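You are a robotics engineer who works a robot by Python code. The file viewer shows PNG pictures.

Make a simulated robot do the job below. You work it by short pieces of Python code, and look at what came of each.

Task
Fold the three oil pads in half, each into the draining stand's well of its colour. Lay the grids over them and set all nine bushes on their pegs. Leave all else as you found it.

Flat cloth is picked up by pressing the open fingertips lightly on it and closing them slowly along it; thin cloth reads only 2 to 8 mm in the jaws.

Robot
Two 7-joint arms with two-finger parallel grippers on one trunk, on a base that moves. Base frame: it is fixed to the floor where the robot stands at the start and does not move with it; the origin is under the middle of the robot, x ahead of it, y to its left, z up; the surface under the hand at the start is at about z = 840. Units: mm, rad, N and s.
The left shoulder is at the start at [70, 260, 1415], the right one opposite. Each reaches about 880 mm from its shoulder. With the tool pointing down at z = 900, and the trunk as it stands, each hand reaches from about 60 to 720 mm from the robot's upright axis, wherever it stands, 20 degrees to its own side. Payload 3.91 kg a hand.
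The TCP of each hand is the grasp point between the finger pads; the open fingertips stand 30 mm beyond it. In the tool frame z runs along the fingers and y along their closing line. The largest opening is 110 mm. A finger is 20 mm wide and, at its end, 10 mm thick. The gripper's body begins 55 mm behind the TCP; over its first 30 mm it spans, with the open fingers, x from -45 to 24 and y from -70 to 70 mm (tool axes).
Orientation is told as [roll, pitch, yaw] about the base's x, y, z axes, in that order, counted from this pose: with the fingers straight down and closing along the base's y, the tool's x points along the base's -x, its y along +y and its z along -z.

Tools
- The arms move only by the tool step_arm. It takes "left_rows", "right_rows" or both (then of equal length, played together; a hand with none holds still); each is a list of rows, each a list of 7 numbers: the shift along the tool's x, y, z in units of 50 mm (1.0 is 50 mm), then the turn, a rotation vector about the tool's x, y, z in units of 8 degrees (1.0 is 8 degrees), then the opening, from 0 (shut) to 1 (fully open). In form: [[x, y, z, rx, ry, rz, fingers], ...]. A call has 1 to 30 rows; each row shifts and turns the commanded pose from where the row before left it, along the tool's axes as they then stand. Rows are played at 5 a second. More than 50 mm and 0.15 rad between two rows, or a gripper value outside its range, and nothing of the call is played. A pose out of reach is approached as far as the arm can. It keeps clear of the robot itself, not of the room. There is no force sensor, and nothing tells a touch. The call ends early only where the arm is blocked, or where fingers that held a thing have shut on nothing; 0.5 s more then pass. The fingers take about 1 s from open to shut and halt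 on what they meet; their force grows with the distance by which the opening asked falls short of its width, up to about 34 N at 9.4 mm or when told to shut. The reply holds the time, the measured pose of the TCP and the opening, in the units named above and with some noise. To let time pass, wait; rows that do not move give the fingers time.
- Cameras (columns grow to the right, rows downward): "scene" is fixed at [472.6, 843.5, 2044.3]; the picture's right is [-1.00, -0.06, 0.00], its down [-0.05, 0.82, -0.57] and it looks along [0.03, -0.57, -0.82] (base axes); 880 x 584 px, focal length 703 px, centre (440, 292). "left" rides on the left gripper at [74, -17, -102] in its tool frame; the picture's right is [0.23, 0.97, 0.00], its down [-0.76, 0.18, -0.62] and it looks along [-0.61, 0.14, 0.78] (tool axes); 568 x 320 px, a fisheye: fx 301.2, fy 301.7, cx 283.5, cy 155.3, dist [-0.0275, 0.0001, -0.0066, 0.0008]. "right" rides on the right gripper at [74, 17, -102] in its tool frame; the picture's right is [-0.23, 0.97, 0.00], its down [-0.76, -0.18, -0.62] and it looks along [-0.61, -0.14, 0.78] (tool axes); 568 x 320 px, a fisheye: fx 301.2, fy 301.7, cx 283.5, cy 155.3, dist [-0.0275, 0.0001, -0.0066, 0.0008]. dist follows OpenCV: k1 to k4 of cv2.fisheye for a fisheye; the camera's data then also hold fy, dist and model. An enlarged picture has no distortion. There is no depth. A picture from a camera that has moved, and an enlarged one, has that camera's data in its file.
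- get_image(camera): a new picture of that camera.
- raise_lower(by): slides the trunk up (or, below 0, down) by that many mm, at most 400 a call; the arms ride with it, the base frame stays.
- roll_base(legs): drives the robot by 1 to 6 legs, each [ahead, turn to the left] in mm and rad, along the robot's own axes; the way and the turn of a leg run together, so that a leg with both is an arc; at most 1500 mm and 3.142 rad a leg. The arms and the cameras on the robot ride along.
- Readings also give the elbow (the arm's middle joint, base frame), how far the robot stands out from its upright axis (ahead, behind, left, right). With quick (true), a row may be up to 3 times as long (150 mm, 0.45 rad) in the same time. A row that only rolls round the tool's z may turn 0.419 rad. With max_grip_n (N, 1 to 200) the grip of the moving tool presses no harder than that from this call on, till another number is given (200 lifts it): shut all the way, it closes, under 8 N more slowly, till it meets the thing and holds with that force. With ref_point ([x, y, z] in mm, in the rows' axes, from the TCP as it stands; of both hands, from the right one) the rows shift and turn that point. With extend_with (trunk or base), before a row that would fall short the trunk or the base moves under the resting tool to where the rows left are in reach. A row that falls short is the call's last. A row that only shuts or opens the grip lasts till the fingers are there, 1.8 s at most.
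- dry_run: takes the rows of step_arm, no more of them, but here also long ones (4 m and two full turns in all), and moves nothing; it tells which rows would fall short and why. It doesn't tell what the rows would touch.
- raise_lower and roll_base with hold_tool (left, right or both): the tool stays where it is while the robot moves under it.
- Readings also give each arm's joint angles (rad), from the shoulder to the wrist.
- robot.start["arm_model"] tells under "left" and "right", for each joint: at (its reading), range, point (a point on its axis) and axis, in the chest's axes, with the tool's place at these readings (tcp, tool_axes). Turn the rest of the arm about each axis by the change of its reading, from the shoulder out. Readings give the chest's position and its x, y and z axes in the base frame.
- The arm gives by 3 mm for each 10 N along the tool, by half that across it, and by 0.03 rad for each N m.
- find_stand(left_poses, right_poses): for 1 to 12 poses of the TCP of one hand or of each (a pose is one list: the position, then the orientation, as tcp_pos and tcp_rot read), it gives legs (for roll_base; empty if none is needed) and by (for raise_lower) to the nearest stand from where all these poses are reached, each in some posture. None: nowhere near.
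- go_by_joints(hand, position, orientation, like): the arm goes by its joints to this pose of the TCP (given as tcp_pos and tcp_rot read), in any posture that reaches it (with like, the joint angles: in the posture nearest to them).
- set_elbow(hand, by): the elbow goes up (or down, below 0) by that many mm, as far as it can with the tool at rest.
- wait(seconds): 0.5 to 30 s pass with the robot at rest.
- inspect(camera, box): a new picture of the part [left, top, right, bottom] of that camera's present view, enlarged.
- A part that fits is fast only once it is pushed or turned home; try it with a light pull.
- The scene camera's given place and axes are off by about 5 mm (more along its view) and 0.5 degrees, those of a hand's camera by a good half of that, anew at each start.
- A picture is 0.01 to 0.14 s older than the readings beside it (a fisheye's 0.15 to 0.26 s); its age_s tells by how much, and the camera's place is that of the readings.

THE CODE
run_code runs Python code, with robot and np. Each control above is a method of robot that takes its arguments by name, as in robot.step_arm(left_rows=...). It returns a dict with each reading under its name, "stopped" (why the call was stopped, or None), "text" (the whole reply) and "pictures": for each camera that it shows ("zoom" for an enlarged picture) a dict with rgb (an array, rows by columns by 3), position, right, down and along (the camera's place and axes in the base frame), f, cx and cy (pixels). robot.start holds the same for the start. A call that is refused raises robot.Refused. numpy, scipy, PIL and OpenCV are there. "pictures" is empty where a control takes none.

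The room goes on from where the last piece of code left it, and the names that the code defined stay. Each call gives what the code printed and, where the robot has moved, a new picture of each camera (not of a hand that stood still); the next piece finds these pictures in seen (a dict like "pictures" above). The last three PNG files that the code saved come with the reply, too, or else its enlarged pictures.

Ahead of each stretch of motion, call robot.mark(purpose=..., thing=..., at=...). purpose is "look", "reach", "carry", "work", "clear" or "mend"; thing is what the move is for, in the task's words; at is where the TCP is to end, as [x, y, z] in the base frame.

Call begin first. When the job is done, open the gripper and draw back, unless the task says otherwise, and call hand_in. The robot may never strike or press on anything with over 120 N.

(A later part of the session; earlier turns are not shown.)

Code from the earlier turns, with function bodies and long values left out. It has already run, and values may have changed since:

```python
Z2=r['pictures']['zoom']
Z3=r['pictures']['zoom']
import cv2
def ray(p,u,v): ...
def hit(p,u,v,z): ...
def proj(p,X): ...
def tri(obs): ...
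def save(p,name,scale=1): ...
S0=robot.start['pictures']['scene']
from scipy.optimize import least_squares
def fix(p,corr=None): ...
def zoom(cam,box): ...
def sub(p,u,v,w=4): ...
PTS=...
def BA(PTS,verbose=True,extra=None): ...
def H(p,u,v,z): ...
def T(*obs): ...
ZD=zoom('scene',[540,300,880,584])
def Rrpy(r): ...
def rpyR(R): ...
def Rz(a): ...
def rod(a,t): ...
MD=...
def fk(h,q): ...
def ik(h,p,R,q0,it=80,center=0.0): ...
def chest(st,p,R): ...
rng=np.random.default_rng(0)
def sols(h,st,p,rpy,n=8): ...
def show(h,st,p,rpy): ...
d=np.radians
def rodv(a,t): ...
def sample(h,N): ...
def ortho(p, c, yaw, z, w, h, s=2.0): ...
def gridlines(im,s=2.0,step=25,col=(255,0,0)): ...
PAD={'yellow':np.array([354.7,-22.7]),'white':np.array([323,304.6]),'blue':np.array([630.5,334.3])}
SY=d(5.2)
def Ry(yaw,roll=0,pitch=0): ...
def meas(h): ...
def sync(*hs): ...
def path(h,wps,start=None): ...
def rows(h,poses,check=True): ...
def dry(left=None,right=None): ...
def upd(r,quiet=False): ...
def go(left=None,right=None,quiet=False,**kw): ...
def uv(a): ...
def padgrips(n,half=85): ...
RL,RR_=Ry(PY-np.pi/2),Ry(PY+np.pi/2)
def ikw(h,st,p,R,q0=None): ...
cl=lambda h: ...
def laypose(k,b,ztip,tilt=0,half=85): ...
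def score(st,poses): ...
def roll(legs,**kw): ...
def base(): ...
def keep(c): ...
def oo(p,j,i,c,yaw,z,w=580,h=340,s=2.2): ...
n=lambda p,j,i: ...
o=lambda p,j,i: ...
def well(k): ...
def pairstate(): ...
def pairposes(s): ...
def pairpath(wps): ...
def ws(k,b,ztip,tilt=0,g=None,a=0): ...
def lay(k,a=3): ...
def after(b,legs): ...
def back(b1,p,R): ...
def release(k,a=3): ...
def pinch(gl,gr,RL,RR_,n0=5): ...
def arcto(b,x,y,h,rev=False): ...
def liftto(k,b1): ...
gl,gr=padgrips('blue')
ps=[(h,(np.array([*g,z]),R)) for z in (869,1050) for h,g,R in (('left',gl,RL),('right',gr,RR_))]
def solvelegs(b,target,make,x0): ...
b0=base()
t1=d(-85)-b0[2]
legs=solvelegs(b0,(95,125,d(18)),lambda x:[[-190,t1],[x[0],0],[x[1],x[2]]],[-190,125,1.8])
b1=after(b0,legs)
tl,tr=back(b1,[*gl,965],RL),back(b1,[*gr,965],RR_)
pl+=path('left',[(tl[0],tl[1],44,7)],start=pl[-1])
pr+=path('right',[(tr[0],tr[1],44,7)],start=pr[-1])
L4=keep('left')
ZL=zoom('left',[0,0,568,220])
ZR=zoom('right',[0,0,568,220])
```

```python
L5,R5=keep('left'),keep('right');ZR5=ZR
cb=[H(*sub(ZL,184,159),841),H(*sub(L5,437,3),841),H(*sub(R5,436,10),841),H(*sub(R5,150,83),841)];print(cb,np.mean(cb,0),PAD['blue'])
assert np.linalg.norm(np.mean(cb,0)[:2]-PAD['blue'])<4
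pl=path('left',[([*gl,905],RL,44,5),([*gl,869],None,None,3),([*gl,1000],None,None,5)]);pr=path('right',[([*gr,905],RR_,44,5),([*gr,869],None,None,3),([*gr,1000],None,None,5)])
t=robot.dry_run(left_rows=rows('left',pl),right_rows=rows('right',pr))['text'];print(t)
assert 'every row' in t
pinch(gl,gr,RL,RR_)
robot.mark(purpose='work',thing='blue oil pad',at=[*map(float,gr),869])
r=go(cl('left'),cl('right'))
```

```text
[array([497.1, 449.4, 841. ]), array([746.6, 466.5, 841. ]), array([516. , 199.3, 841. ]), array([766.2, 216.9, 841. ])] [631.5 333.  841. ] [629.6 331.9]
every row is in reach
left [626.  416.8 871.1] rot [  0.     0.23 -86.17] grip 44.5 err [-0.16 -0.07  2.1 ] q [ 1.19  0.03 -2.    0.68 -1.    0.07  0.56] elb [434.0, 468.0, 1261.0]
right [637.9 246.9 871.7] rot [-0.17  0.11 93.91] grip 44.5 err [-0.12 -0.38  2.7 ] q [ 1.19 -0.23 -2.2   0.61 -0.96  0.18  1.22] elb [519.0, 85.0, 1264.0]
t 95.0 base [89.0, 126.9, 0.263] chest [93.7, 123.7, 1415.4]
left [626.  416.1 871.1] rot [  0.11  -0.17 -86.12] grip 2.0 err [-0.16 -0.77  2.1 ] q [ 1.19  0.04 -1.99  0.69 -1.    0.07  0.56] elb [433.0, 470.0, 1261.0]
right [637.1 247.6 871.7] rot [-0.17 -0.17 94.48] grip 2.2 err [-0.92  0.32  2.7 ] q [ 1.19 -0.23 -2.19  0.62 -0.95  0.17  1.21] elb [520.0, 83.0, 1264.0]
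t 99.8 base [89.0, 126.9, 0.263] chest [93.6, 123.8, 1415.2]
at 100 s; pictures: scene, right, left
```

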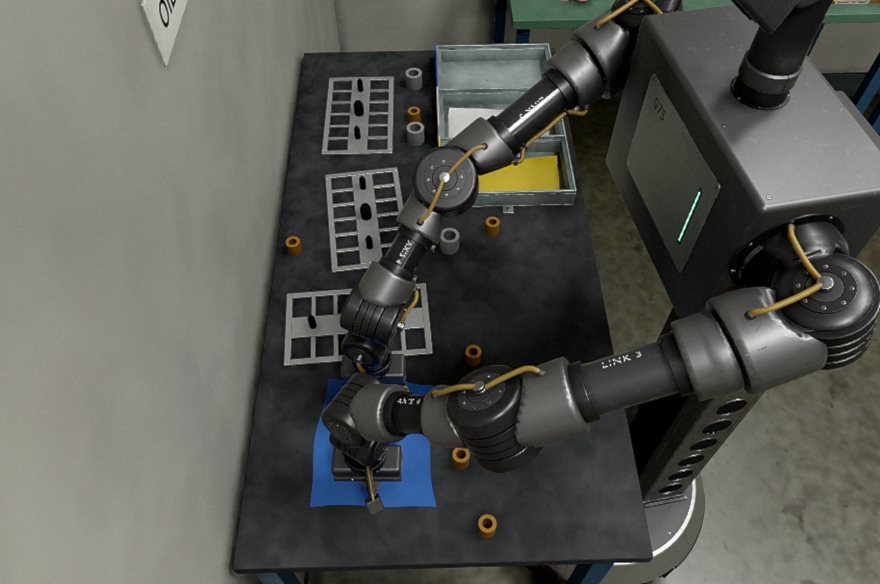

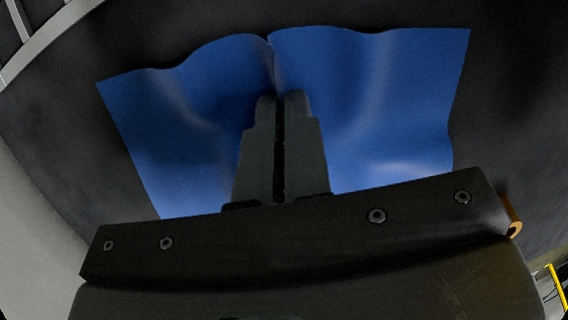

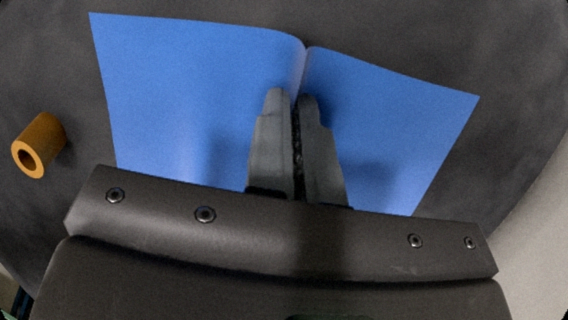

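```python
ZL=zoom('left',[80,0,490,200]);ZR=zoom('right',[80,0,490,200]);ZS=zoom('scene',[280,350,470,530])
```

```text
at 100 s; pictures: 110_zoom.png, 111_zoom.png, 112_zoom.png
```

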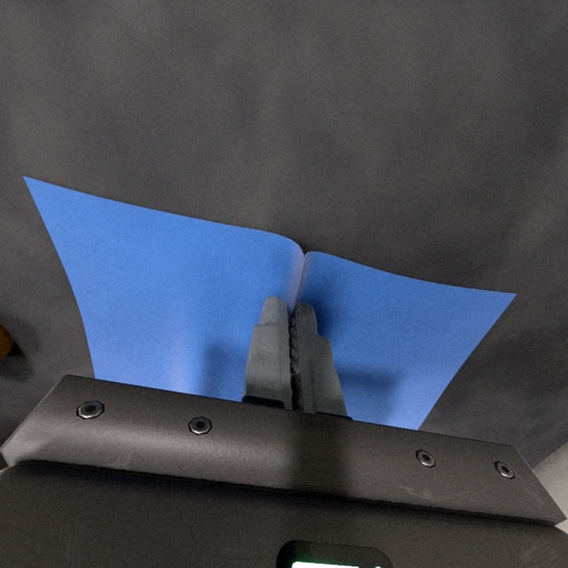

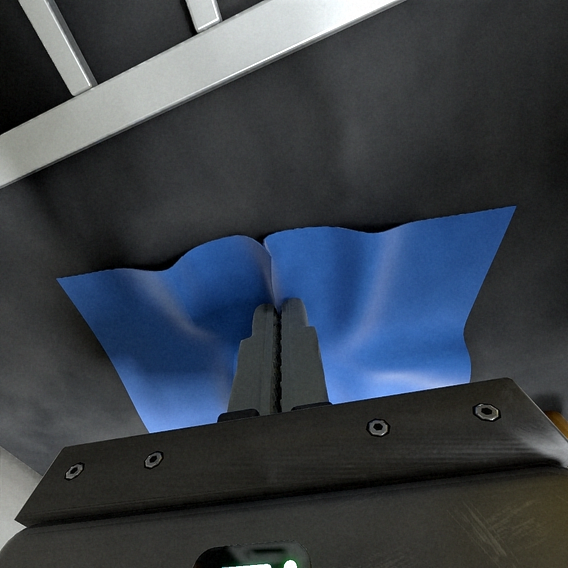

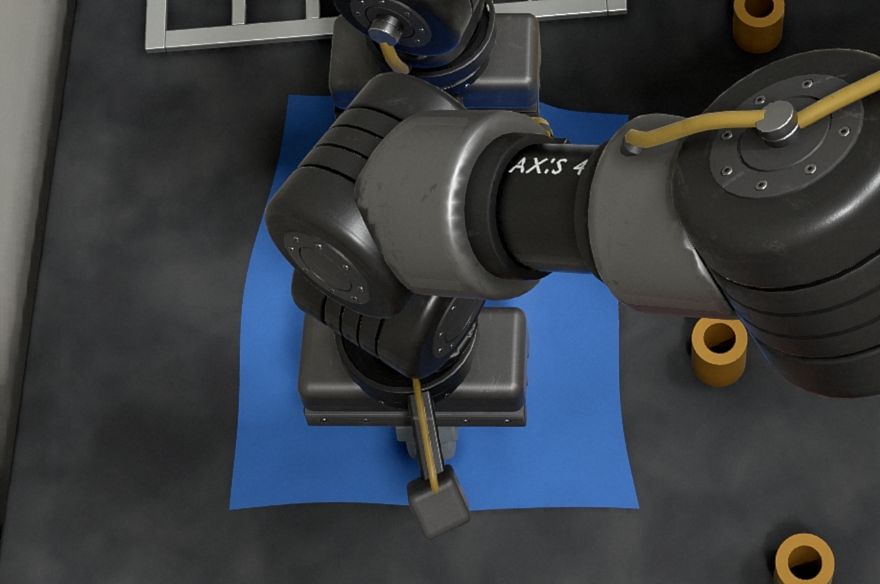

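```python
b0=base();t1=d(-84)-b0[2]
legs=solvelegs(b0,(97,-390,d(-51)),lambda x:[[-125,t1],[x[0],0],[x[1],x[2]]],[400,200,0.6])
print(legs,[np.round(after(b0,legs[:k]),2) for k in (1,2,3)]);b1=after(b0,legs)
def liftto(k,b1):
    s=pairstate();t=ws(k,118,1018,a=3);p,_=back(b1,t[:3],np.eye(3));yaw=SY+base()[2]-b1[2]
    print('lift target',p,np.degrees(yaw),'now',s[:3],np.degrees(s[3]))
    return pairpath([([s[0],s[1],945,s[3],0,None,None],7),([s[0]*.92+p[0]*.08,s[1]*.92+p[1]*.08,1000,s[3]*.8+yaw*.2,0,None,None],3),([*p,yaw,0,None,None],10)])
pl,pr=liftto('blue',b1);dry(pl,pr)
robot.mark(purpose='carry',thing='blue oil pad',at=[*map(float,laypose('blue',-43,849,d(10))['right'][0])])
r=go(pl,pr)
ZL=zoom('left',[150,0,420,200]);ZR=zoom('right',[150,0,420,200]);ZS=zoom('scene',[380,300,600,520])
```

```text
[[-125.0, -1.7282765090558767], [470.2047090274164, 0.0], [119.04065279767363, 0.5759586531581288]] [array([   2.9,  186.1,   -1.5, 1415.2]), array([  52.1, -281.5,   -1.5, 1415.2]), array([  97. , -390. ,   -0.9, 1415.2])]
lift target [ 415.8  348.7 1018. ] 71.22294980050513 now [632.1 332.1 839. ] 94.00000000000003
every row is in reach
left [ 442.7  428.6 1048.1] rot [   0.      0.   -108.58] grip 2.0 err [-0.42 -0.57  0.1 ] q [ 1.57  0.51 -1.99  2.1  -1.2  -0.21  0.97] elb [386.0, 637.0, 1402.0]
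right [ 388.5  268.1 1047.9] rot [ 0.23 -0.11 71.28] grip 2.0 err [ 0.1  -0.12 -0.1 ] q [ 1.53 -0.27 -1.92  1.86 -1.25 -0.13  2.71] elb [541.0, 107.0, 1391.0]
t 104.3 base [89.0, 126.9, 0.263] chest [94.7, 124.3, 1415.1]
at 105 s; pictures: scene, right, left, 115_zoom.png, 116_zoom.png, 117_zoom.png
```

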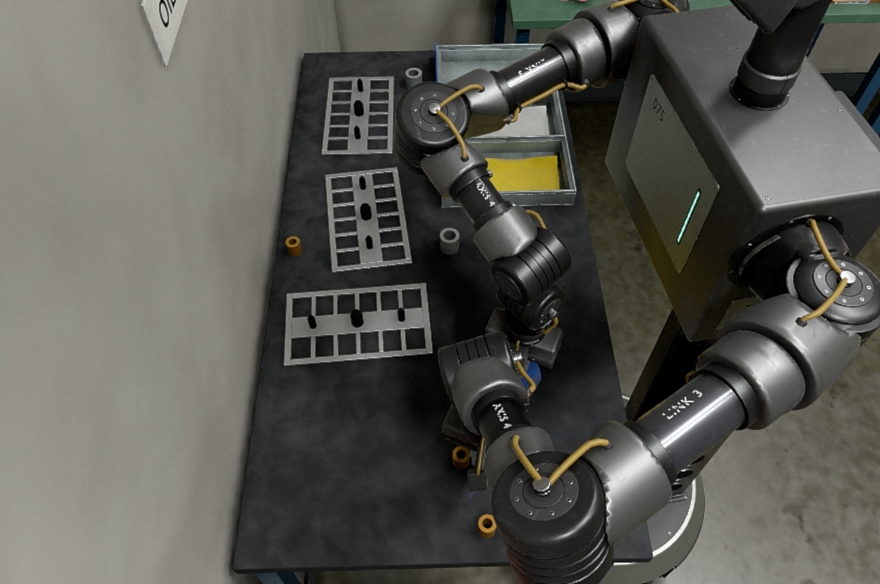

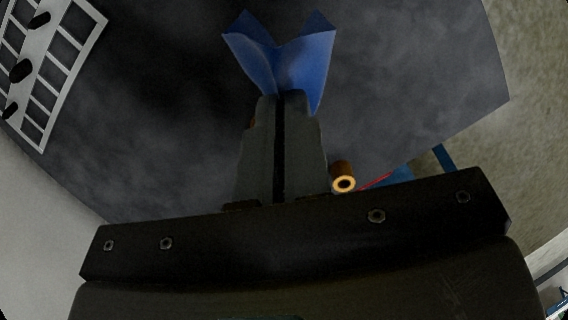

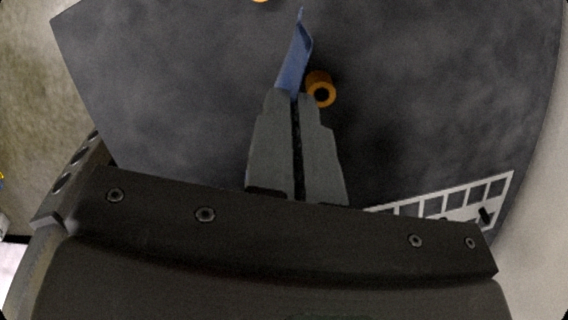

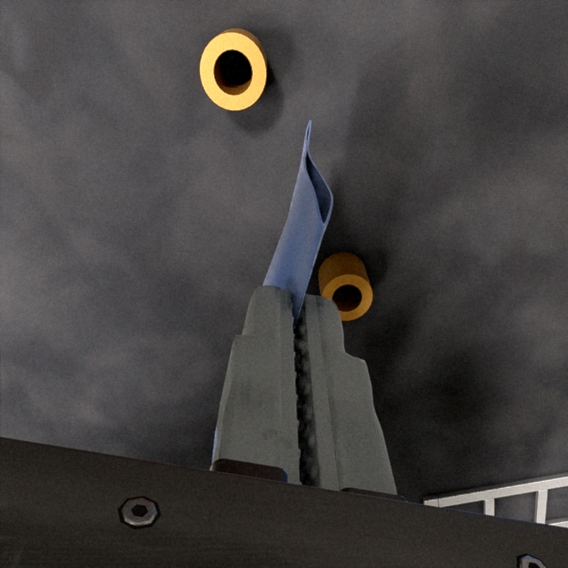

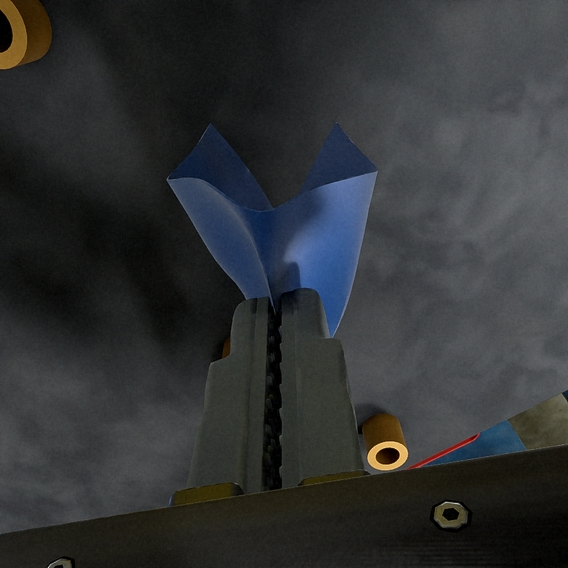

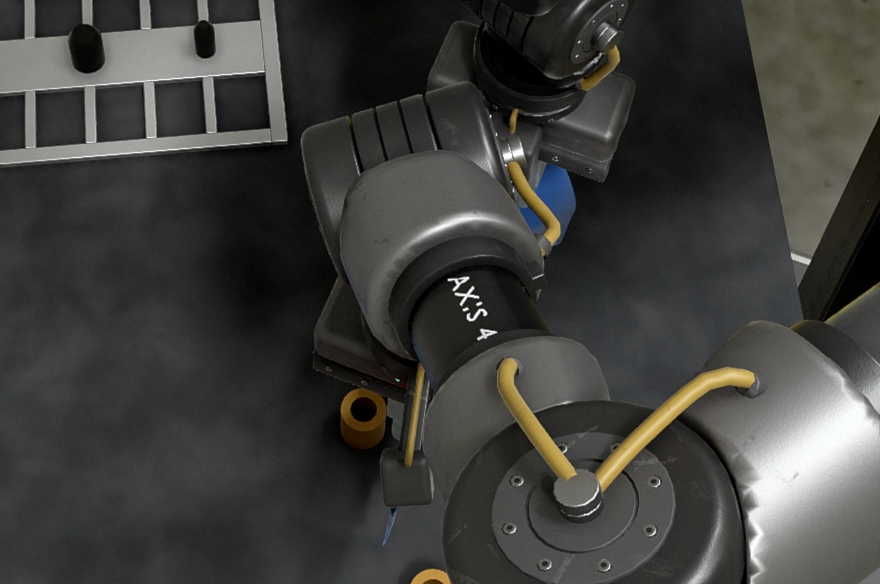

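```python
r=roll(legs);sync()
print(pairstate(),ws('blue',118,1018,a=3))
ZL=zoom('left',[100,0,450,220]);ZR=zoom('right',[120,0,470,220]);ZS=zoom('scene',[420,0,620,150])
```

```text
left [ 539.3 -588.3 1047.5] rot [   0.     -0.23 -173.38] grip 2.0 err [-1.03  0.   -0.5 ] q [ 1.57  0.51 -1.99  2.1  -1.2  -0.21  0.96] elb [703.0, -447.0, 1402.0]
right [ 370.9 -607.9 1047.5] rot [ 0.17 -0.11  6.42] grip 2.2 err [-0.5  -0.56 -0.5 ] q [ 1.53 -0.27 -1.92  1.86 -1.25 -0.13  2.71] elb [289.0, -814.0, 1391.0]
t 114.3 base [111.7, -405.8, -0.87] chest [116.1, -402.9, 1415.1]
[]
[ 455.1 -598.1 1017.5    0.1    0.    84.7    0. ] [np.float64(433.4068731681102), np.float64(-592.9729349735968), 1018, np.float64(0.09075712110370514), np.float64(0.0), None, None]
at 115 s; pictures: scene, right, left, 120_zoom.png, 121_zoom.png, 122_zoom.png
```

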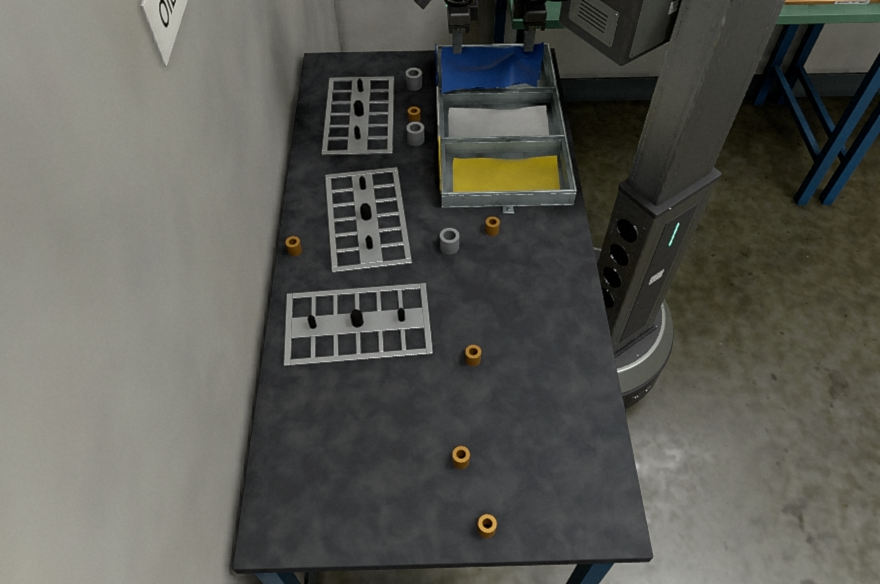

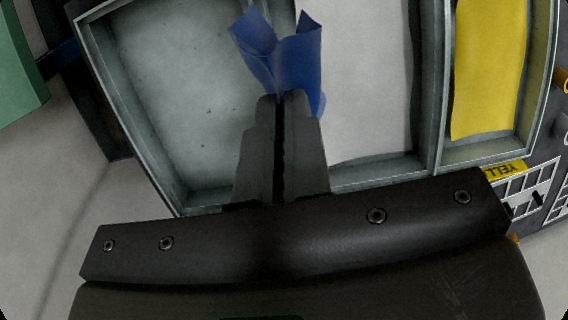

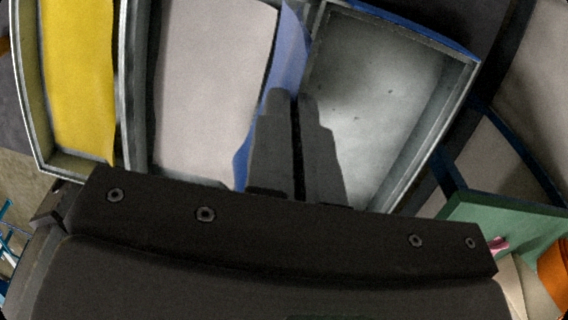

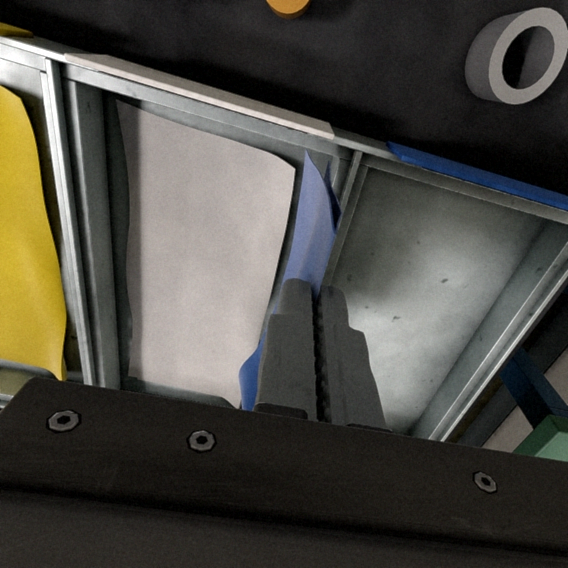

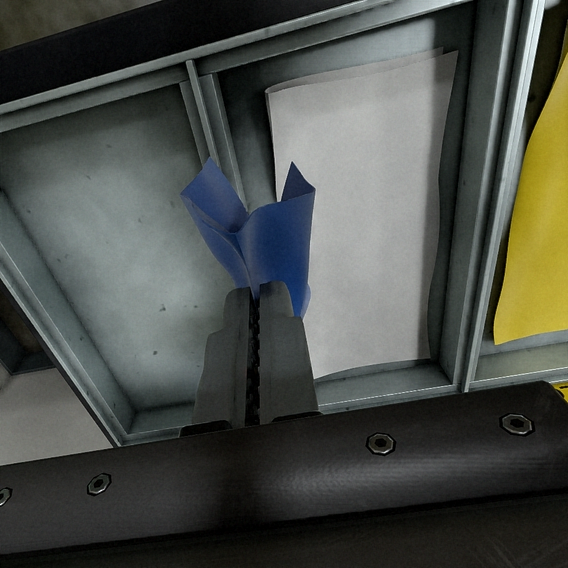

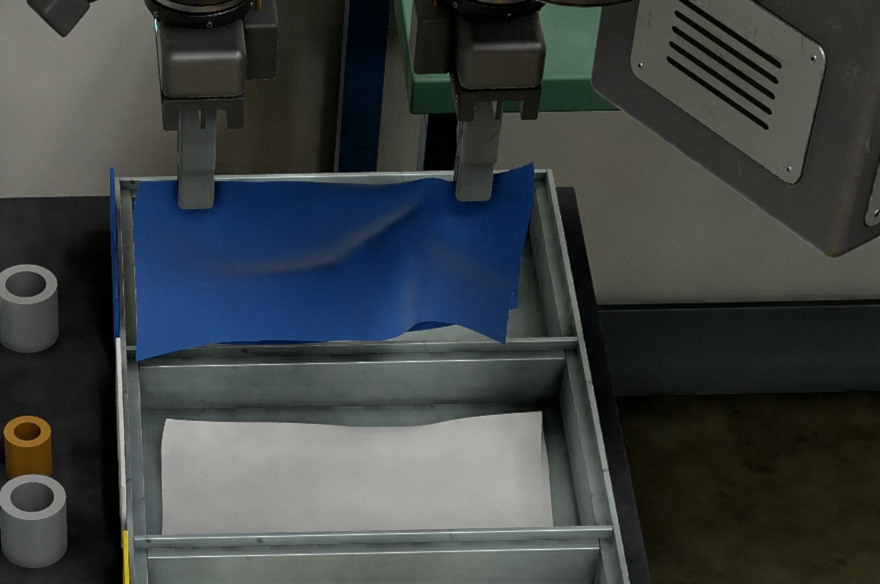

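```python
pl,pr=pairpath([(ws('blue',132,1010,0,a=3),3),(ws('blue',126,976,0,a=3),3)]+[(ws('blue',70,962,0,a=3),4)]+lay('blue')[1:])
t=robot.dry_run(left_rows=rows('left',pl),right_rows=rows('right',pr))['text'];print(t)
if 'every row' in t:
    r=go(pl,pr)
    ZL=zoom('left',[100,0,450,220]);ZR=zoom('right',[120,0,470,220]);ZS=zoom('scene',[420,20,590,140])
```

```text
every row is in reach
left [ 532.2 -751.   878.9] rot [  -9.91   -0.17 -174.92] grip 2.0 err [-0.6  -0.18  0.36] q [ 1.23 -0.12 -2.18  0.72 -1.1   0.22  0.36] elb [526.0, -598.0, 1273.0]
right [ 364.4 -766.3  879.1] rot [10.03 -0.17  5.39] grip 2.2 err [ 0.26 -0.13  0.56] q [ 1.27  0.04 -2.16  1.34 -0.86 -0.01  1.94] elb [199.0, -890.0, 1285.0]
t 120.2 base [111.7, -405.7, -0.87] chest [115.3, -403.0, 1415.4]
at 120 s; pictures: scene, right, left, 126_zoom.png, 127_zoom.png, 128_zoom.png
```

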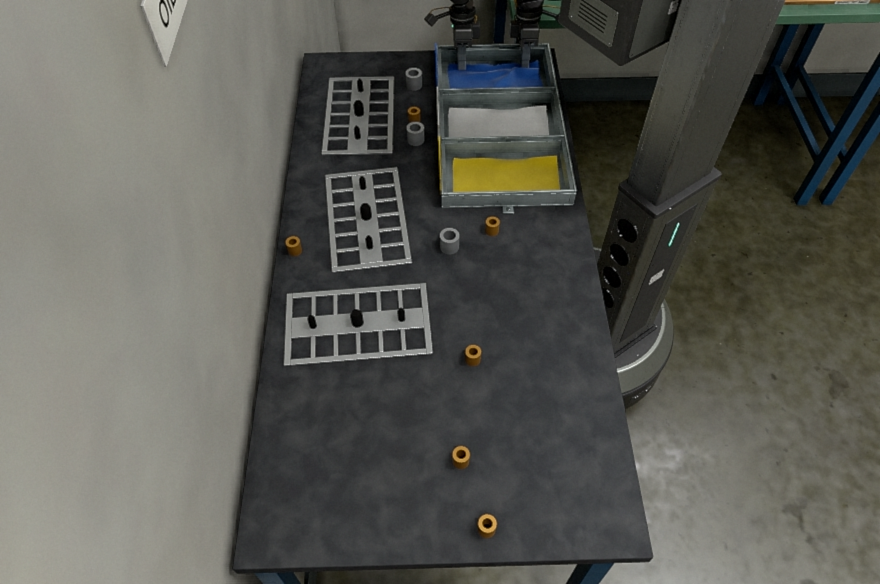

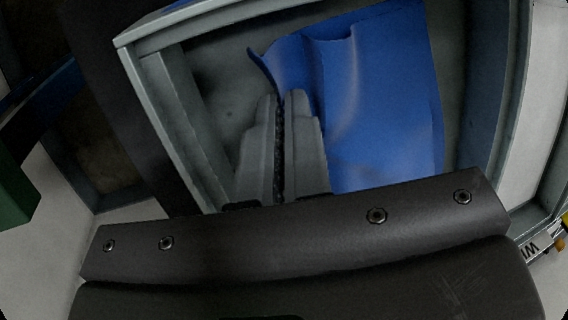

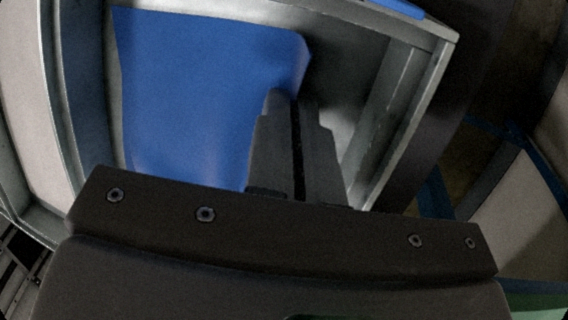

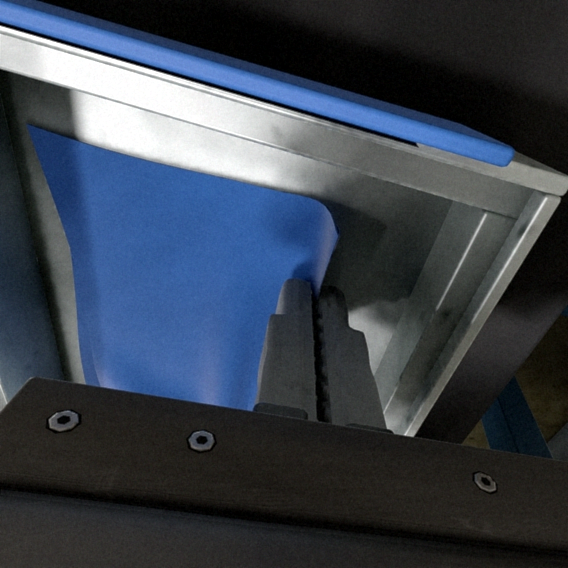

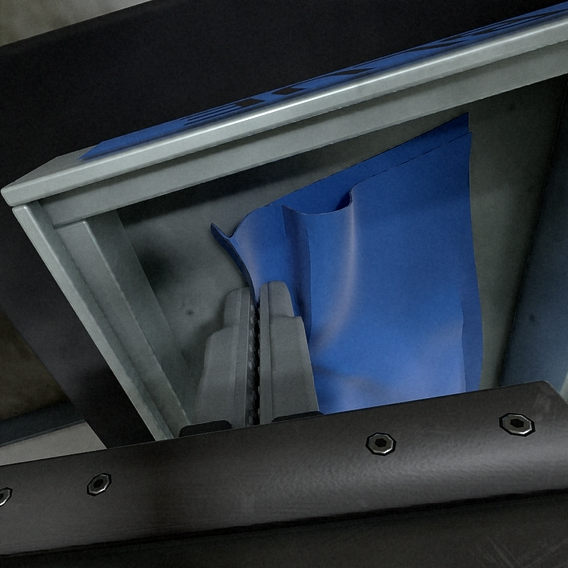

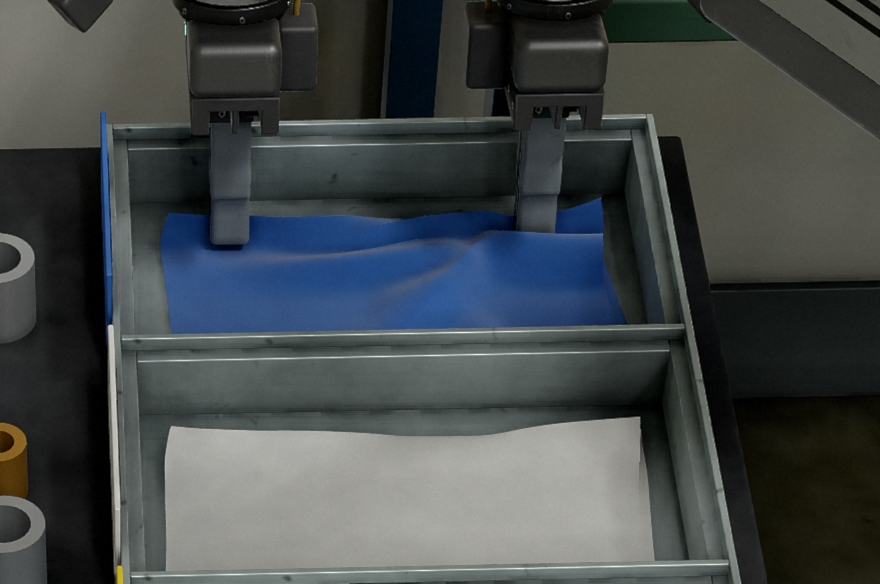

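```python
robot.mark(purpose='clear',thing='blue oil pad',at=[*map(float,laypose('blue',-55,885,d(8))['right'][0])])
pl,pr=pairpath(release('blue')[:3])
r=go(pl,pr)
ZL=zoom('left',[100,0,450,220]);ZR=zoom('right',[120,0,470,220]);ZS=zoom('scene',[420,20,590,140])
```

```text
left [ 532.9 -762.4  914.6] rot [  -8.08    0.4  -174.92] grip 16.2 err [-0.89 -0.66 -0.11] q [ 1.3  -0.07 -2.11  0.87 -1.14  0.16  0.41] elb [547.0, -597.0, 1300.0]
right [ 364.2 -777.2  914.9] rot [ 7.91 -0.17  5.27] grip 16.5 err [-0.93 -0.11  0.19] q [ 1.34  0.07 -2.12  1.45 -0.92 -0.04  1.99] elb [196.0, -905.0, 1312.0]
t 122.5 base [111.7, -405.7, -0.87] chest [115.2, -403.0, 1415.4]
at 123 s; pictures: scene, right, left, 131_zoom.png, 132_zoom.png, 133_zoom.png
```

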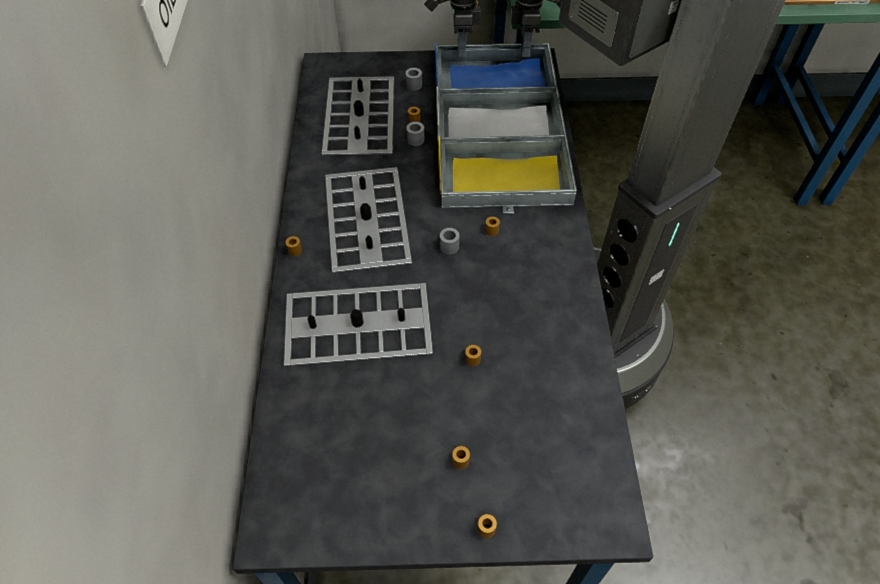

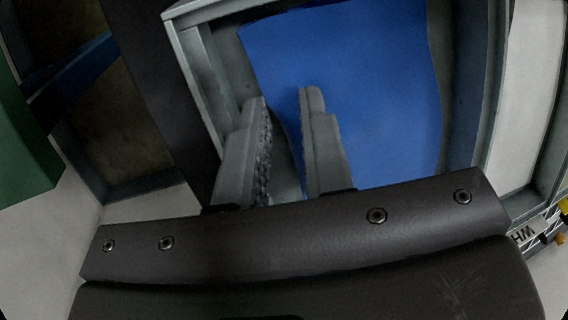

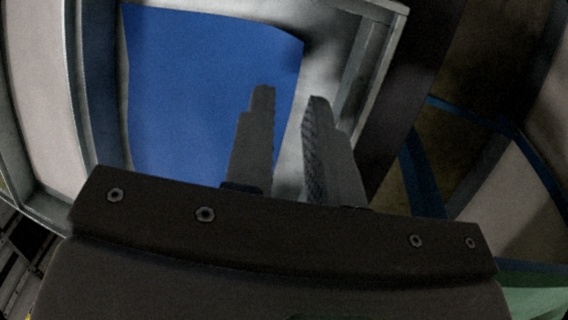

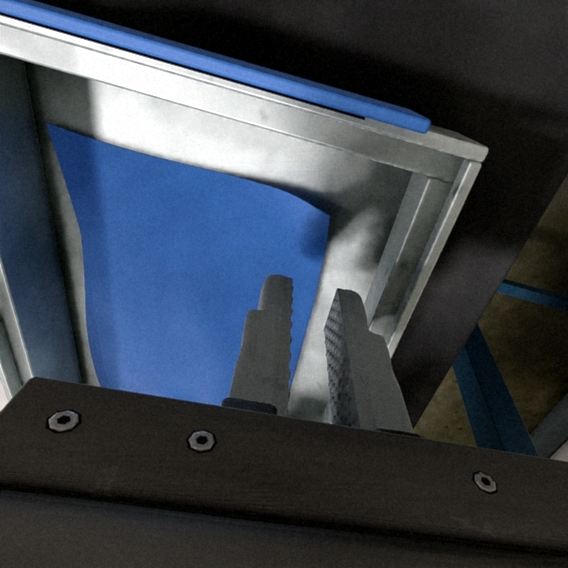

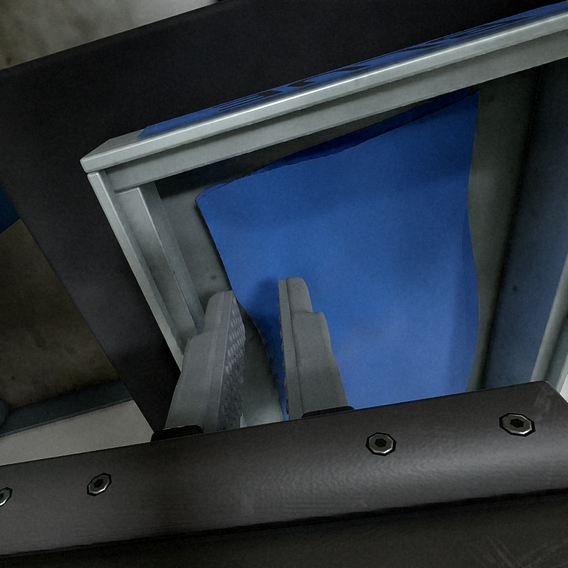

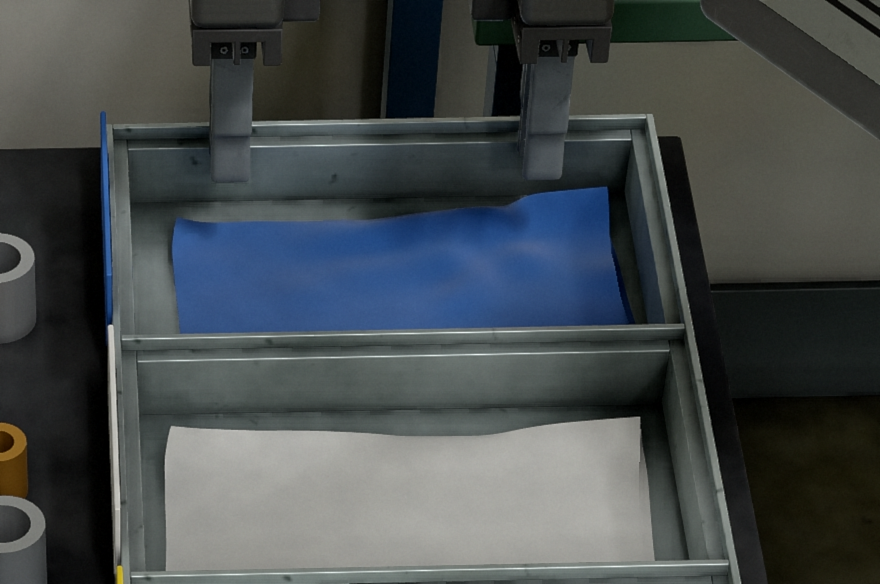

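```python
def inwell(k,X):
    u,v=uv(SY);dd=np.array(X[:2])-well(k);return np.array([dd@u,dd@v,X[2]])
print('free L',inwell('blue',H(ZL,48,124,845)),'fold L',inwell('blue',T((ZL,330,216),(ZS,176,219))[0]))
print('free R',inwell('blue',H(ZR,478,92,845)),'fold R',inwell('blue',T((ZR,195,196),(ZS,607,187))[0]))
def bright(p,g=0.55): 
    a=p['rgb'] if isinstance(p,dict) else p
    return (255*(a/255.)**g).astype(np.uint8)
Za=zoom('right',[225,0,450,200]);Zb=zoom('scene',[440,45,560,100])
save(bright(Za),'a.png',1.5);save(bright(Zb),'b.png')
```

```text
free L [117.   72.9 845. ] fold L [114.7 -54.  849.4]
free R [-129.   54.  845.] fold R [-123.5  -67.4  856.4]
at 123 s; pictures: a.png, b.png
```

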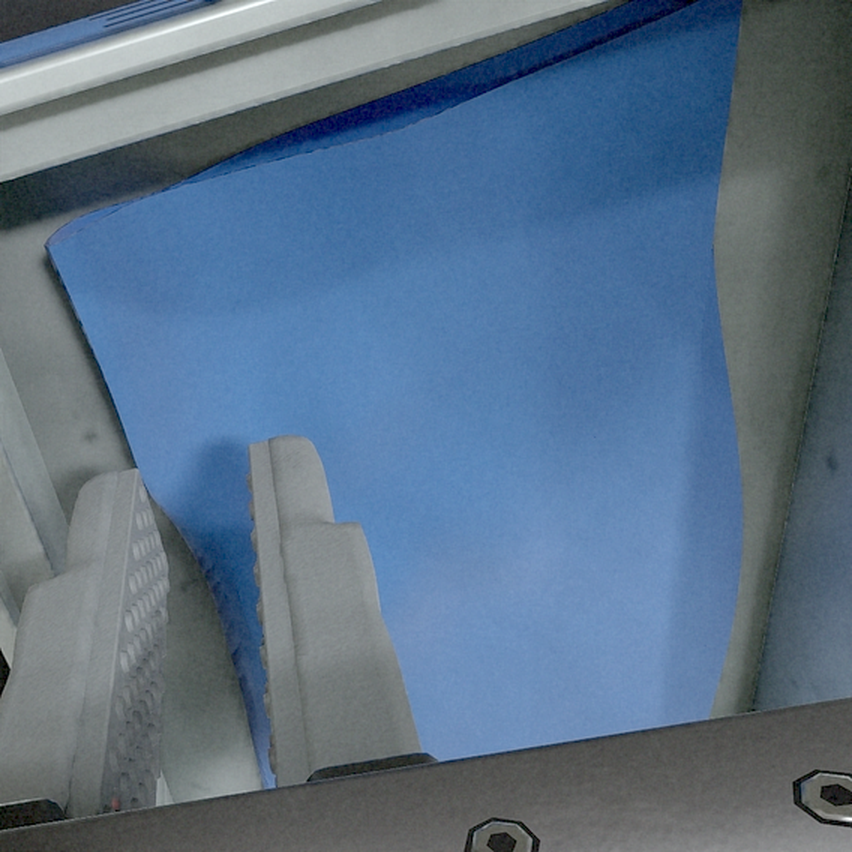

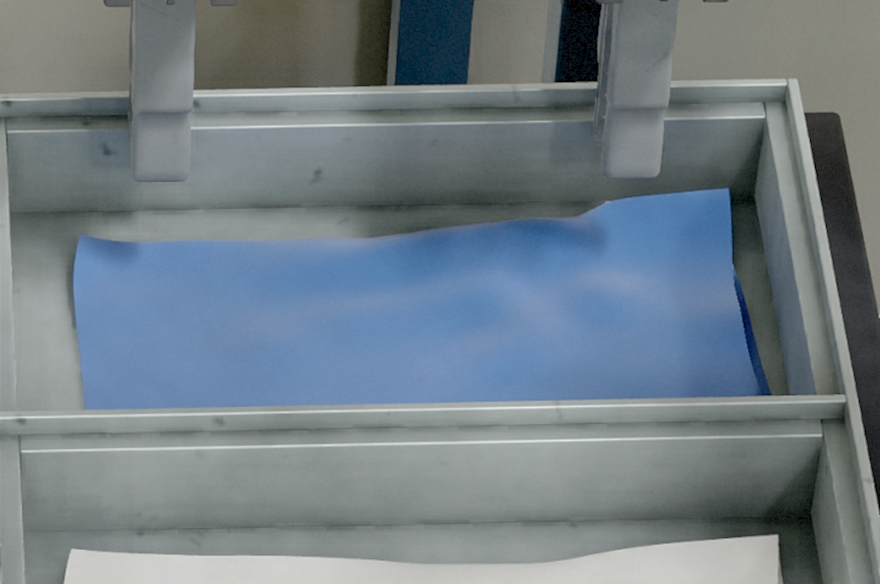

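```python
W=BA(PTS,False)
def rect(p,pts,z=845):
    C=np.array([H(p,*q,z)[:2] for q in pts]);c=C.mean(0);e=[C[1]-C[0],C[2]-C[1],C[3]-C[2],C[0]-C[3]]
    L=[np.linalg.norm(x) for x in e];k=int(np.argmax(L))%2;dv=e[k]-e[k+2];a=np.arctan2(dv[1],dv[0])%np.pi
    print(c,'yaw',round(np.degrees(a),2),np.round(L,1));return c,a
GR={1:rect(Z3,[(140,274),(544,243),(564,446),(131,482)]),2:rect(Z2,[(332,304),(506,286),(540,516),(348,538)]),3:rect(Z2,[(341,68),(497,65),(494,249),(323,253)])}
BU={'oA':W['oA'][:2],'oB':W['oB'][:2],'oC':W['oC'][:2],'oD':W['oD'][:2],'gA':W['gA'][:2],'oE':H(Z3,157,121,871)[:2],'oF':H(Z2,547,147,871)[:2],'gB':H(Z2,550,188,879)[:2],'gC':H(Z2,546,55,879)[:2]}
print(BU)
def sample2(N):
    h='left';m=MD[h];lo,hi=m['rg'].T
    l=np.array([-1.15,-0.4,-2.56,0.035]);u_=np.array([2.6,2.2,-0.8,2.51])
    q=l+rng.random((N,4))*(u_-l)
    R=np.tile(np.eye(3),(N,1,1));t=np.zeros((N,3))
    def step(R,t,i,qi):
        Ri=rodv(m['ax'][i],qi-m['at'][i]);t=t+np.einsum('nij,nj->ni',R,m['pt'][i]-Ri@m['pt'][i]);return R@Ri,t
    for i in range(4): R,t=step(R,t,i,q[:,i])
    a5=R@m['ax'][4];a6=R@m['ax'][5];zd=np.array([0,0,-1.])
    c=np.cross(a5,zd);c/=np.linalg.norm(c,axis=1)[:,None]
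    d5=np.arctan2((np.cross(a6,c)*a5).sum(1),(a6*c).sum(1));q5=(m['at'][4]+d5+np.pi/2)%np.pi-np.pi/2
    R,t=step(R,t,4,q5);a6=R@m['ax'][5];z=R@m['R'][:,2]
    q6=m['at'][5]+np.arctan2((np.cross(z,zd)*a6).sum(1),z@zd);q6=(q6+np.pi)%(2*np.pi)-np.pi
    R,t=step(R,t,5,q6);p=R@m['tcp']+t
    Q=np.c_[q,q5,q6];M=np.minimum(Q-lo[:6],hi[:6]-Q);M[:,3]=np.minimum(q[:,3]-0.3,M[:,3]);mg=M.min(1);ok=(mg>0)&(p[:,2]<-290)&(p[:,2]>-570)&(q5<0)&(q6>-1.6)
    return p[ok],mg[ok]
LUT=np.zeros((60,65,14))
for _ in range(14):
    p,mg=sample2(500000);ix=np.floor((p-[-400,-300,-570])/20).astype(int);k=(ix>=0).all(1)&(ix<LUT.shape).all(1)
    np.maximum.at(LUT,tuple(ix[k].T),mg[k])
def lut(h,S,p):
    x,y,hd,zc=S.T;dx,dy=p[0]-x,p[1]-y;a=dx*np.cos(hd)+dy*np.sin(hd);b=(-dx*np.sin(hd)+dy*np.cos(hd))*(1 if h=='left' else -1)
    ix=np.floor((np.c_[a,b,p[2]-zc]-[-400,-300,-570])/20).astype(int);k=(ix>=0).all(1)&(ix<LUT.shape).all(1)
    o=np.zeros(len(S));o[k]=LUT[tuple(ix[k].T)];return o
ims=[]
for z in (-370,-450,-530):
    G=LUT[:,:,int((z+570)/20)];im=cv2.applyColorMap((np.clip(G/0.5,0,1)*255).astype(np.uint8),cv2.COLORMAP_JET)[...,::-1].copy();im[G==0]=0
    im=cv2.resize(im[::-1,::-1],None,fx=6,fy=6,interpolation=0)
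    for x in range(-200,800,200): im[359-int((x+400)*.3)]=255 if x==0 else 130
    for y in range(-200,1000,200): im[:,389-int((y+300)*.3)]=255 if y==0 else 130
    ims.append(im)
save(np.hstack(ims),'reach.png')
```

```text
{'scene': array([-1.33, -0.57,  1.87,  0.56, -0.44, -0.35]), 'left': array([-2.7 ,  0.25, -0.18, -0.06,  0.17,  0.11]), 'right': array([-0.83, -0.5 , -0.6 ,  0.11,  0.06, -0.03])} table 839.8419118448169 bushtop 871.4431734299646 cost 19.79301077038101
[698.3  81.6] yaw 9.38 [289.8 170.1 290.  170.5]
[ 718.  -203.4] yaw 102.11 [170.5 288.7 169.7 288.7]
[ 781.5 -548.5] yaw 95.66 [171.  288.5 170.7 289.1]
{'oA': array([462.1, 149.2]), 'oB': array([474. , 359.2]), 'oC': array([424.3, 476.3]), 'oD': array([ 433.3, -184.5]), 'gA': array([ 524.2, -133.1]), 'oE': array([861.2, -98.8]), 'oF': array([ 639.8, -538.9]), 'gB': array([ 630.1, -468.3]), 'gC': array([ 653.3, -676.9])}
at 123 s; pictures: reach.png
```

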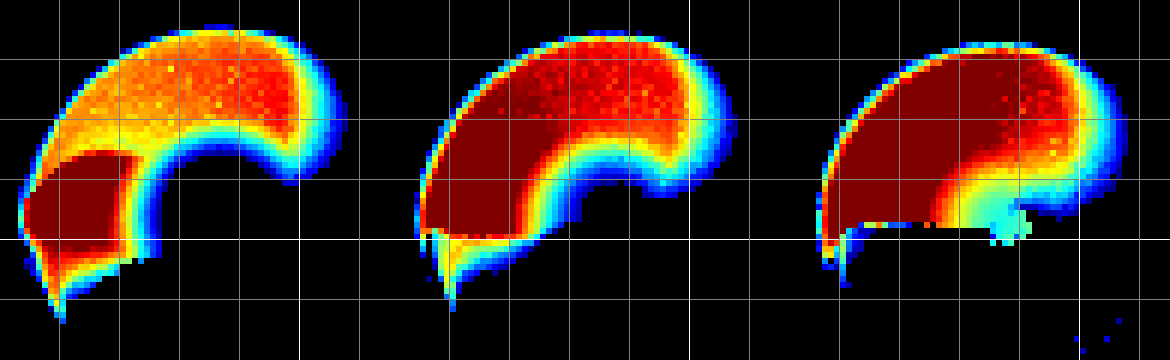

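```python
u_,v_=uv(SY)
PEG={k[0].upper()+n:well(k)+a*u_ for k in ('yellow','white','blue') for n,a in (('n',-90),('c',0),('f',90))}
S=np.array([(x,y,d(h),1415) for x in range(-120,161,20) for y in range(-520,240,20) for h in range(-80,50,5) if x<=192-0.082*y-(85 if h>-35 else 112)],float)
IT={**{'g%d'%k:(GR[k][0],(883,960)) for k in GR},**{k:(BU[k],(876,965)) for k in BU},**{k:(PEG[k],(920,980)) for k in PEG}}
MG={(n,h):np.min([lut(h,S,[*p,z]) for z in zs],0) for n,(p,zs) in IT.items() for h in ('left','right')}
def tr(a,b): return np.maximum(*[np.minimum(MG[a,h],MG[b,h]) for h in ('left','right')])
def best(m,n=4):
    return [(S[i,0],S[i,1],round(np.degrees(S[i,2])),round(m[i],2)) for i in np.argsort(-m)[:n]]
np.set_printoptions(legacy='1.25')
def q(*ts): 
    m=np.min([tr(*t.split('>')) for t in ts],0);print(ts,best(m));return m
q('g3>Bc','gC>Bc','oF>Bf','oE>Bn');q('g3>Bc','gC>Bc','oF>Bf','oE>Bn','gB>Wc');q('g3>Bc','g2>Wc');q('g2>Wc','g1>Yc');q('g3>Bc','g2>Wc','g1>Yc')
q('g2>Wc','g1>Yc','gA>Yc','oD>Wn','gB>Wc');q('g1>Yc','oA>Yn','oB>Yf');q('g1>Yc','oA>Wf','oB>Yn','oC>Yf');q('g1>Yc','oA>Wf','oB>Yn','oC>Yf','gA>Yc','oD>Wn')
q('oD>Wn','gA>Yc','gB>Wc');q('gC>Bc','oF>Bf','oE>Bn','gB>Wc');q('gC>Bc','oF>Bf','oE>Bn','gB>Wc','oD>Wn')
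b0=base();Sn=np.array([b0]);print({n:round(float(min(lut('left',Sn,[*p,z])[0] for z in zs)),2) for n,(p,zs) in IT.items()})
```

```text
('g3>Bc', 'gC>Bc', 'oF>Bf', 'oE>Bn') [(80.0, -240.0, -75, 0.45), (80.0, -300.0, -70, 0.45), (80.0, -300.0, -65, 0.45), (60.0, -240.0, -75, 0.45)]
('g3>Bc', 'gC>Bc', 'oF>Bf', 'oE>Bn', 'gB>Wc') [(80.0, -200.0, -80, 0.43), (80.0, -260.0, -70, 0.42), (60.0, -300.0, -65, 0.42), (60.0, -240.0, -75, 0.41)]
('g3>Bc', 'g2>Wc') [(80.0, -200.0, -80, 0.43), (60.0, -200.0, -80, 0.43), (80.0, -220.0, -75, 0.43), (60.0, -240.0, -70, 0.43)]
('g2>Wc', 'g1>Yc') [(80.0, 160.0, 20, 0.49), (40.0, 160.0, 25, 0.49), (20.0, 140.0, 25, 0.48), (20.0, 120.0, 25, 0.48)]
('g3>Bc', 'g2>Wc', 'g1>Yc') [(80.0, -260.0, -55, 0.16), (100.0, -260.0, -55, 0.15), (80.0, -40.0, 30, 0.13), (100.0, -60.0, 20, 0.13)]
('g2>Wc', 'g1>Yc', 'gA>Yc', 'oD>Wn', 'gB>Wc') [(-80.0, -260.0, -50, 0.34), (-80.0, -260.0, -55, 0.34), (-80.0, -220.0, -60, 0.34), (-80.0, -240.0, -55, 0.33)]
('g1>Yc', 'oA>Yn', 'oB>Yf') [(-100.0, -40.0, -50, 0.45), (-80.0, -80.0, -45, 0.45), (-80.0, -20.0, -50, 0.44), (-100.0, -20.0, -50, 0.44)]
('g1>Yc', 'oA>Wf', 'oB>Yn', 'oC>Yf') [(0.0, -220.0, -35, 0.3), (60.0, -240.0, -30, 0.28), (60.0, -260.0, -30, 0.28), (20.0, -240.0, -35, 0.27)]
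('g1>Yc', 'oA>Wf', 'oB>Yn', 'oC>Yf', 'gA>Yc', 'oD>Wn') [(-40.0, -200.0, -40, 0.27), (0.0, -240.0, -35, 0.21), (-20.0, -220.0, -35, 0.2), (-20.0, 180.0, 30, 0.2)]
('oD>Wn', 'gA>Yc', 'gB>Wc') [(-120.0, -160.0, 40, 0.47), (-100.0, -120.0, 40, 0.46), (-100.0, -140.0, 35, 0.46), (-120.0, -120.0, 40, 0.46)]
('gC>Bc', 'oF>Bf', 'oE>Bn', 'gB>Wc') [(80.0, -200.0, -80, 0.43), (80.0, -260.0, -70, 0.42), (60.0, -300.0, -65, 0.42), (60.0, -240.0, -75, 0.41)]
('gC>Bc', 'oF>Bf', 'oE>Bn', 'gB>Wc', 'oD>Wn') [(100.0, -480.0, -40, 0.15), (120.0, -520.0, -30, 0.15), (80.0, -480.0, -40, 0.13), (120.0, -520.0, -35, 0.13)]
{'g1': 0.02, 'g2': 0.68, 'g3': 0.5, 'oA': 0.0, 'oB': 0.0, 'oC': 0.0, 'oD': 0.0, 'gA': 0.28, 'oE': 0.65, 'oF': 0.48, 'gB': 0.48, 'gC': 0.46, 'Yn': 0.0, 'Yc': 0.0, 'Yf': 0.08, 'Wn': 0.3, 'Wc': 0.29, 'Wf': 0.38, 'Bn': 0.27, 'Bc': 0.41, 'Bf': 0.44}
at 123 s; pictures: none, as the robot has not moved
```

```python
b0=base()
def opts(h,st,p,yaws):
    for y in yaws:
        q_,e,mg,P=ikw(h,st,np.array(p,float),Ry(d(y)),np.array([1.2,0.5,-1.9,1.4,-1.0,-0.3,0.]))
        el=Rz(st[2])@P[3]+[st[0],st[1],st[3]]
        print(h,np.round(p),y,np.round(q_,2).tolist(),'e %.0f mg %.2f'%(e,mg),'elb',np.round(el))
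opts('left',b0,[*GR[3][0],883],[-174.3,5.7]);opts('left',b0,[*well('blue'),921],[-84.8,95.2])
opts('left',b0,[*GR[2][0],883],[-167.9,12.1]);opts('left',b0,[*well('white'),921],[-84.8,95.2]);opts('left',b0,[*well('white'),965],[-84.8,95.2])
ZSb=zoom('scene',[270,0,720,130])
R6=keep('right');L6=keep('left')
Zr=zoom('right',[0,0,300,320])
for z in (750,800,850,900): print(z,H(S0,513,22,z),H(S0,690,18,z))
```

```text
left [ 782. -548.  883.] -174.3 [1.09, 0.67, -1.64, 1.02, -1.06, -0.13, -0.28] e 0 mg 0.41 elb [ 700. -363. 1267.]
left [ 782. -548.  883.] 5.7 [1.37, 0.57, -2.41, 1.15, -0.62, 0.18, -3.0] e 0 mg 0.00 elb [ 708. -410. 1329.]
left [ 441. -711.  921.] -84.8 [1.18, 0.1, -1.82, 1.46, -1.24, -0.35, 2.3] e 0 mg 0.22 elb [ 591. -548. 1265.]
left [ 441. -711.  921.] 95.2 [1.23, 0.09, -1.91, 1.47, -1.17, -0.3, -0.8] e 0 mg 0.29 elb [ 591. -557. 1280.]
left [ 718. -203.  883.] -167.9 [0.51, 1.43, -1.51, 1.68, -0.59, -0.21, -0.36] e 0 mg 0.84 elb [ 669.  -81. 1344.]
left [ 718. -203.  883.] 12.1 [1.41, 1.34, -2.57, 1.69, -0.34, -0.14, -3.0] e 152 mg 0.00 elb [ 701. -128. 1373.]
left [ 425. -532.  921.] -84.8 [1.14, 0.34, -2.01, 2.08, -1.25, -0.64, 2.69] e 0 mg 0.22 elb [ 647. -474. 1251.]
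left [ 425. -532.  921.] 95.2 [1.17, 0.33, -2.06, 2.09, -1.2, -0.63, -0.44] e 0 mg 0.26 elb [ 647. -481. 1259.]
left [ 425. -532.  965.] -84.8 [1.3, 0.29, -2.09, 2.22, -1.23, -0.56, 2.86] e 0 mg 0.14 elb [ 649. -505. 1302.]
left [ 425. -532.  965.] 95.2 [1.32, 0.28, -2.12, 2.22, -1.21, -0.56, -0.28] e 0 mg 0.26 elb [ 648. -509. 1307.]
750 [  388.3 -1111.7   750. ] [ -161.1 -1169.1   750. ]
800 [  391.7 -1036.2   800. ] [ -136.5 -1091.4   800. ]
850 [ 395.  -960.6  850. ] [ -111.9 -1013.6   850. ]
900 [ 398.3 -885.1  900. ] [ -87.4 -935.8  900. ]
at 123 s; pictures: 137_zoom.png, 138_zoom.png
```

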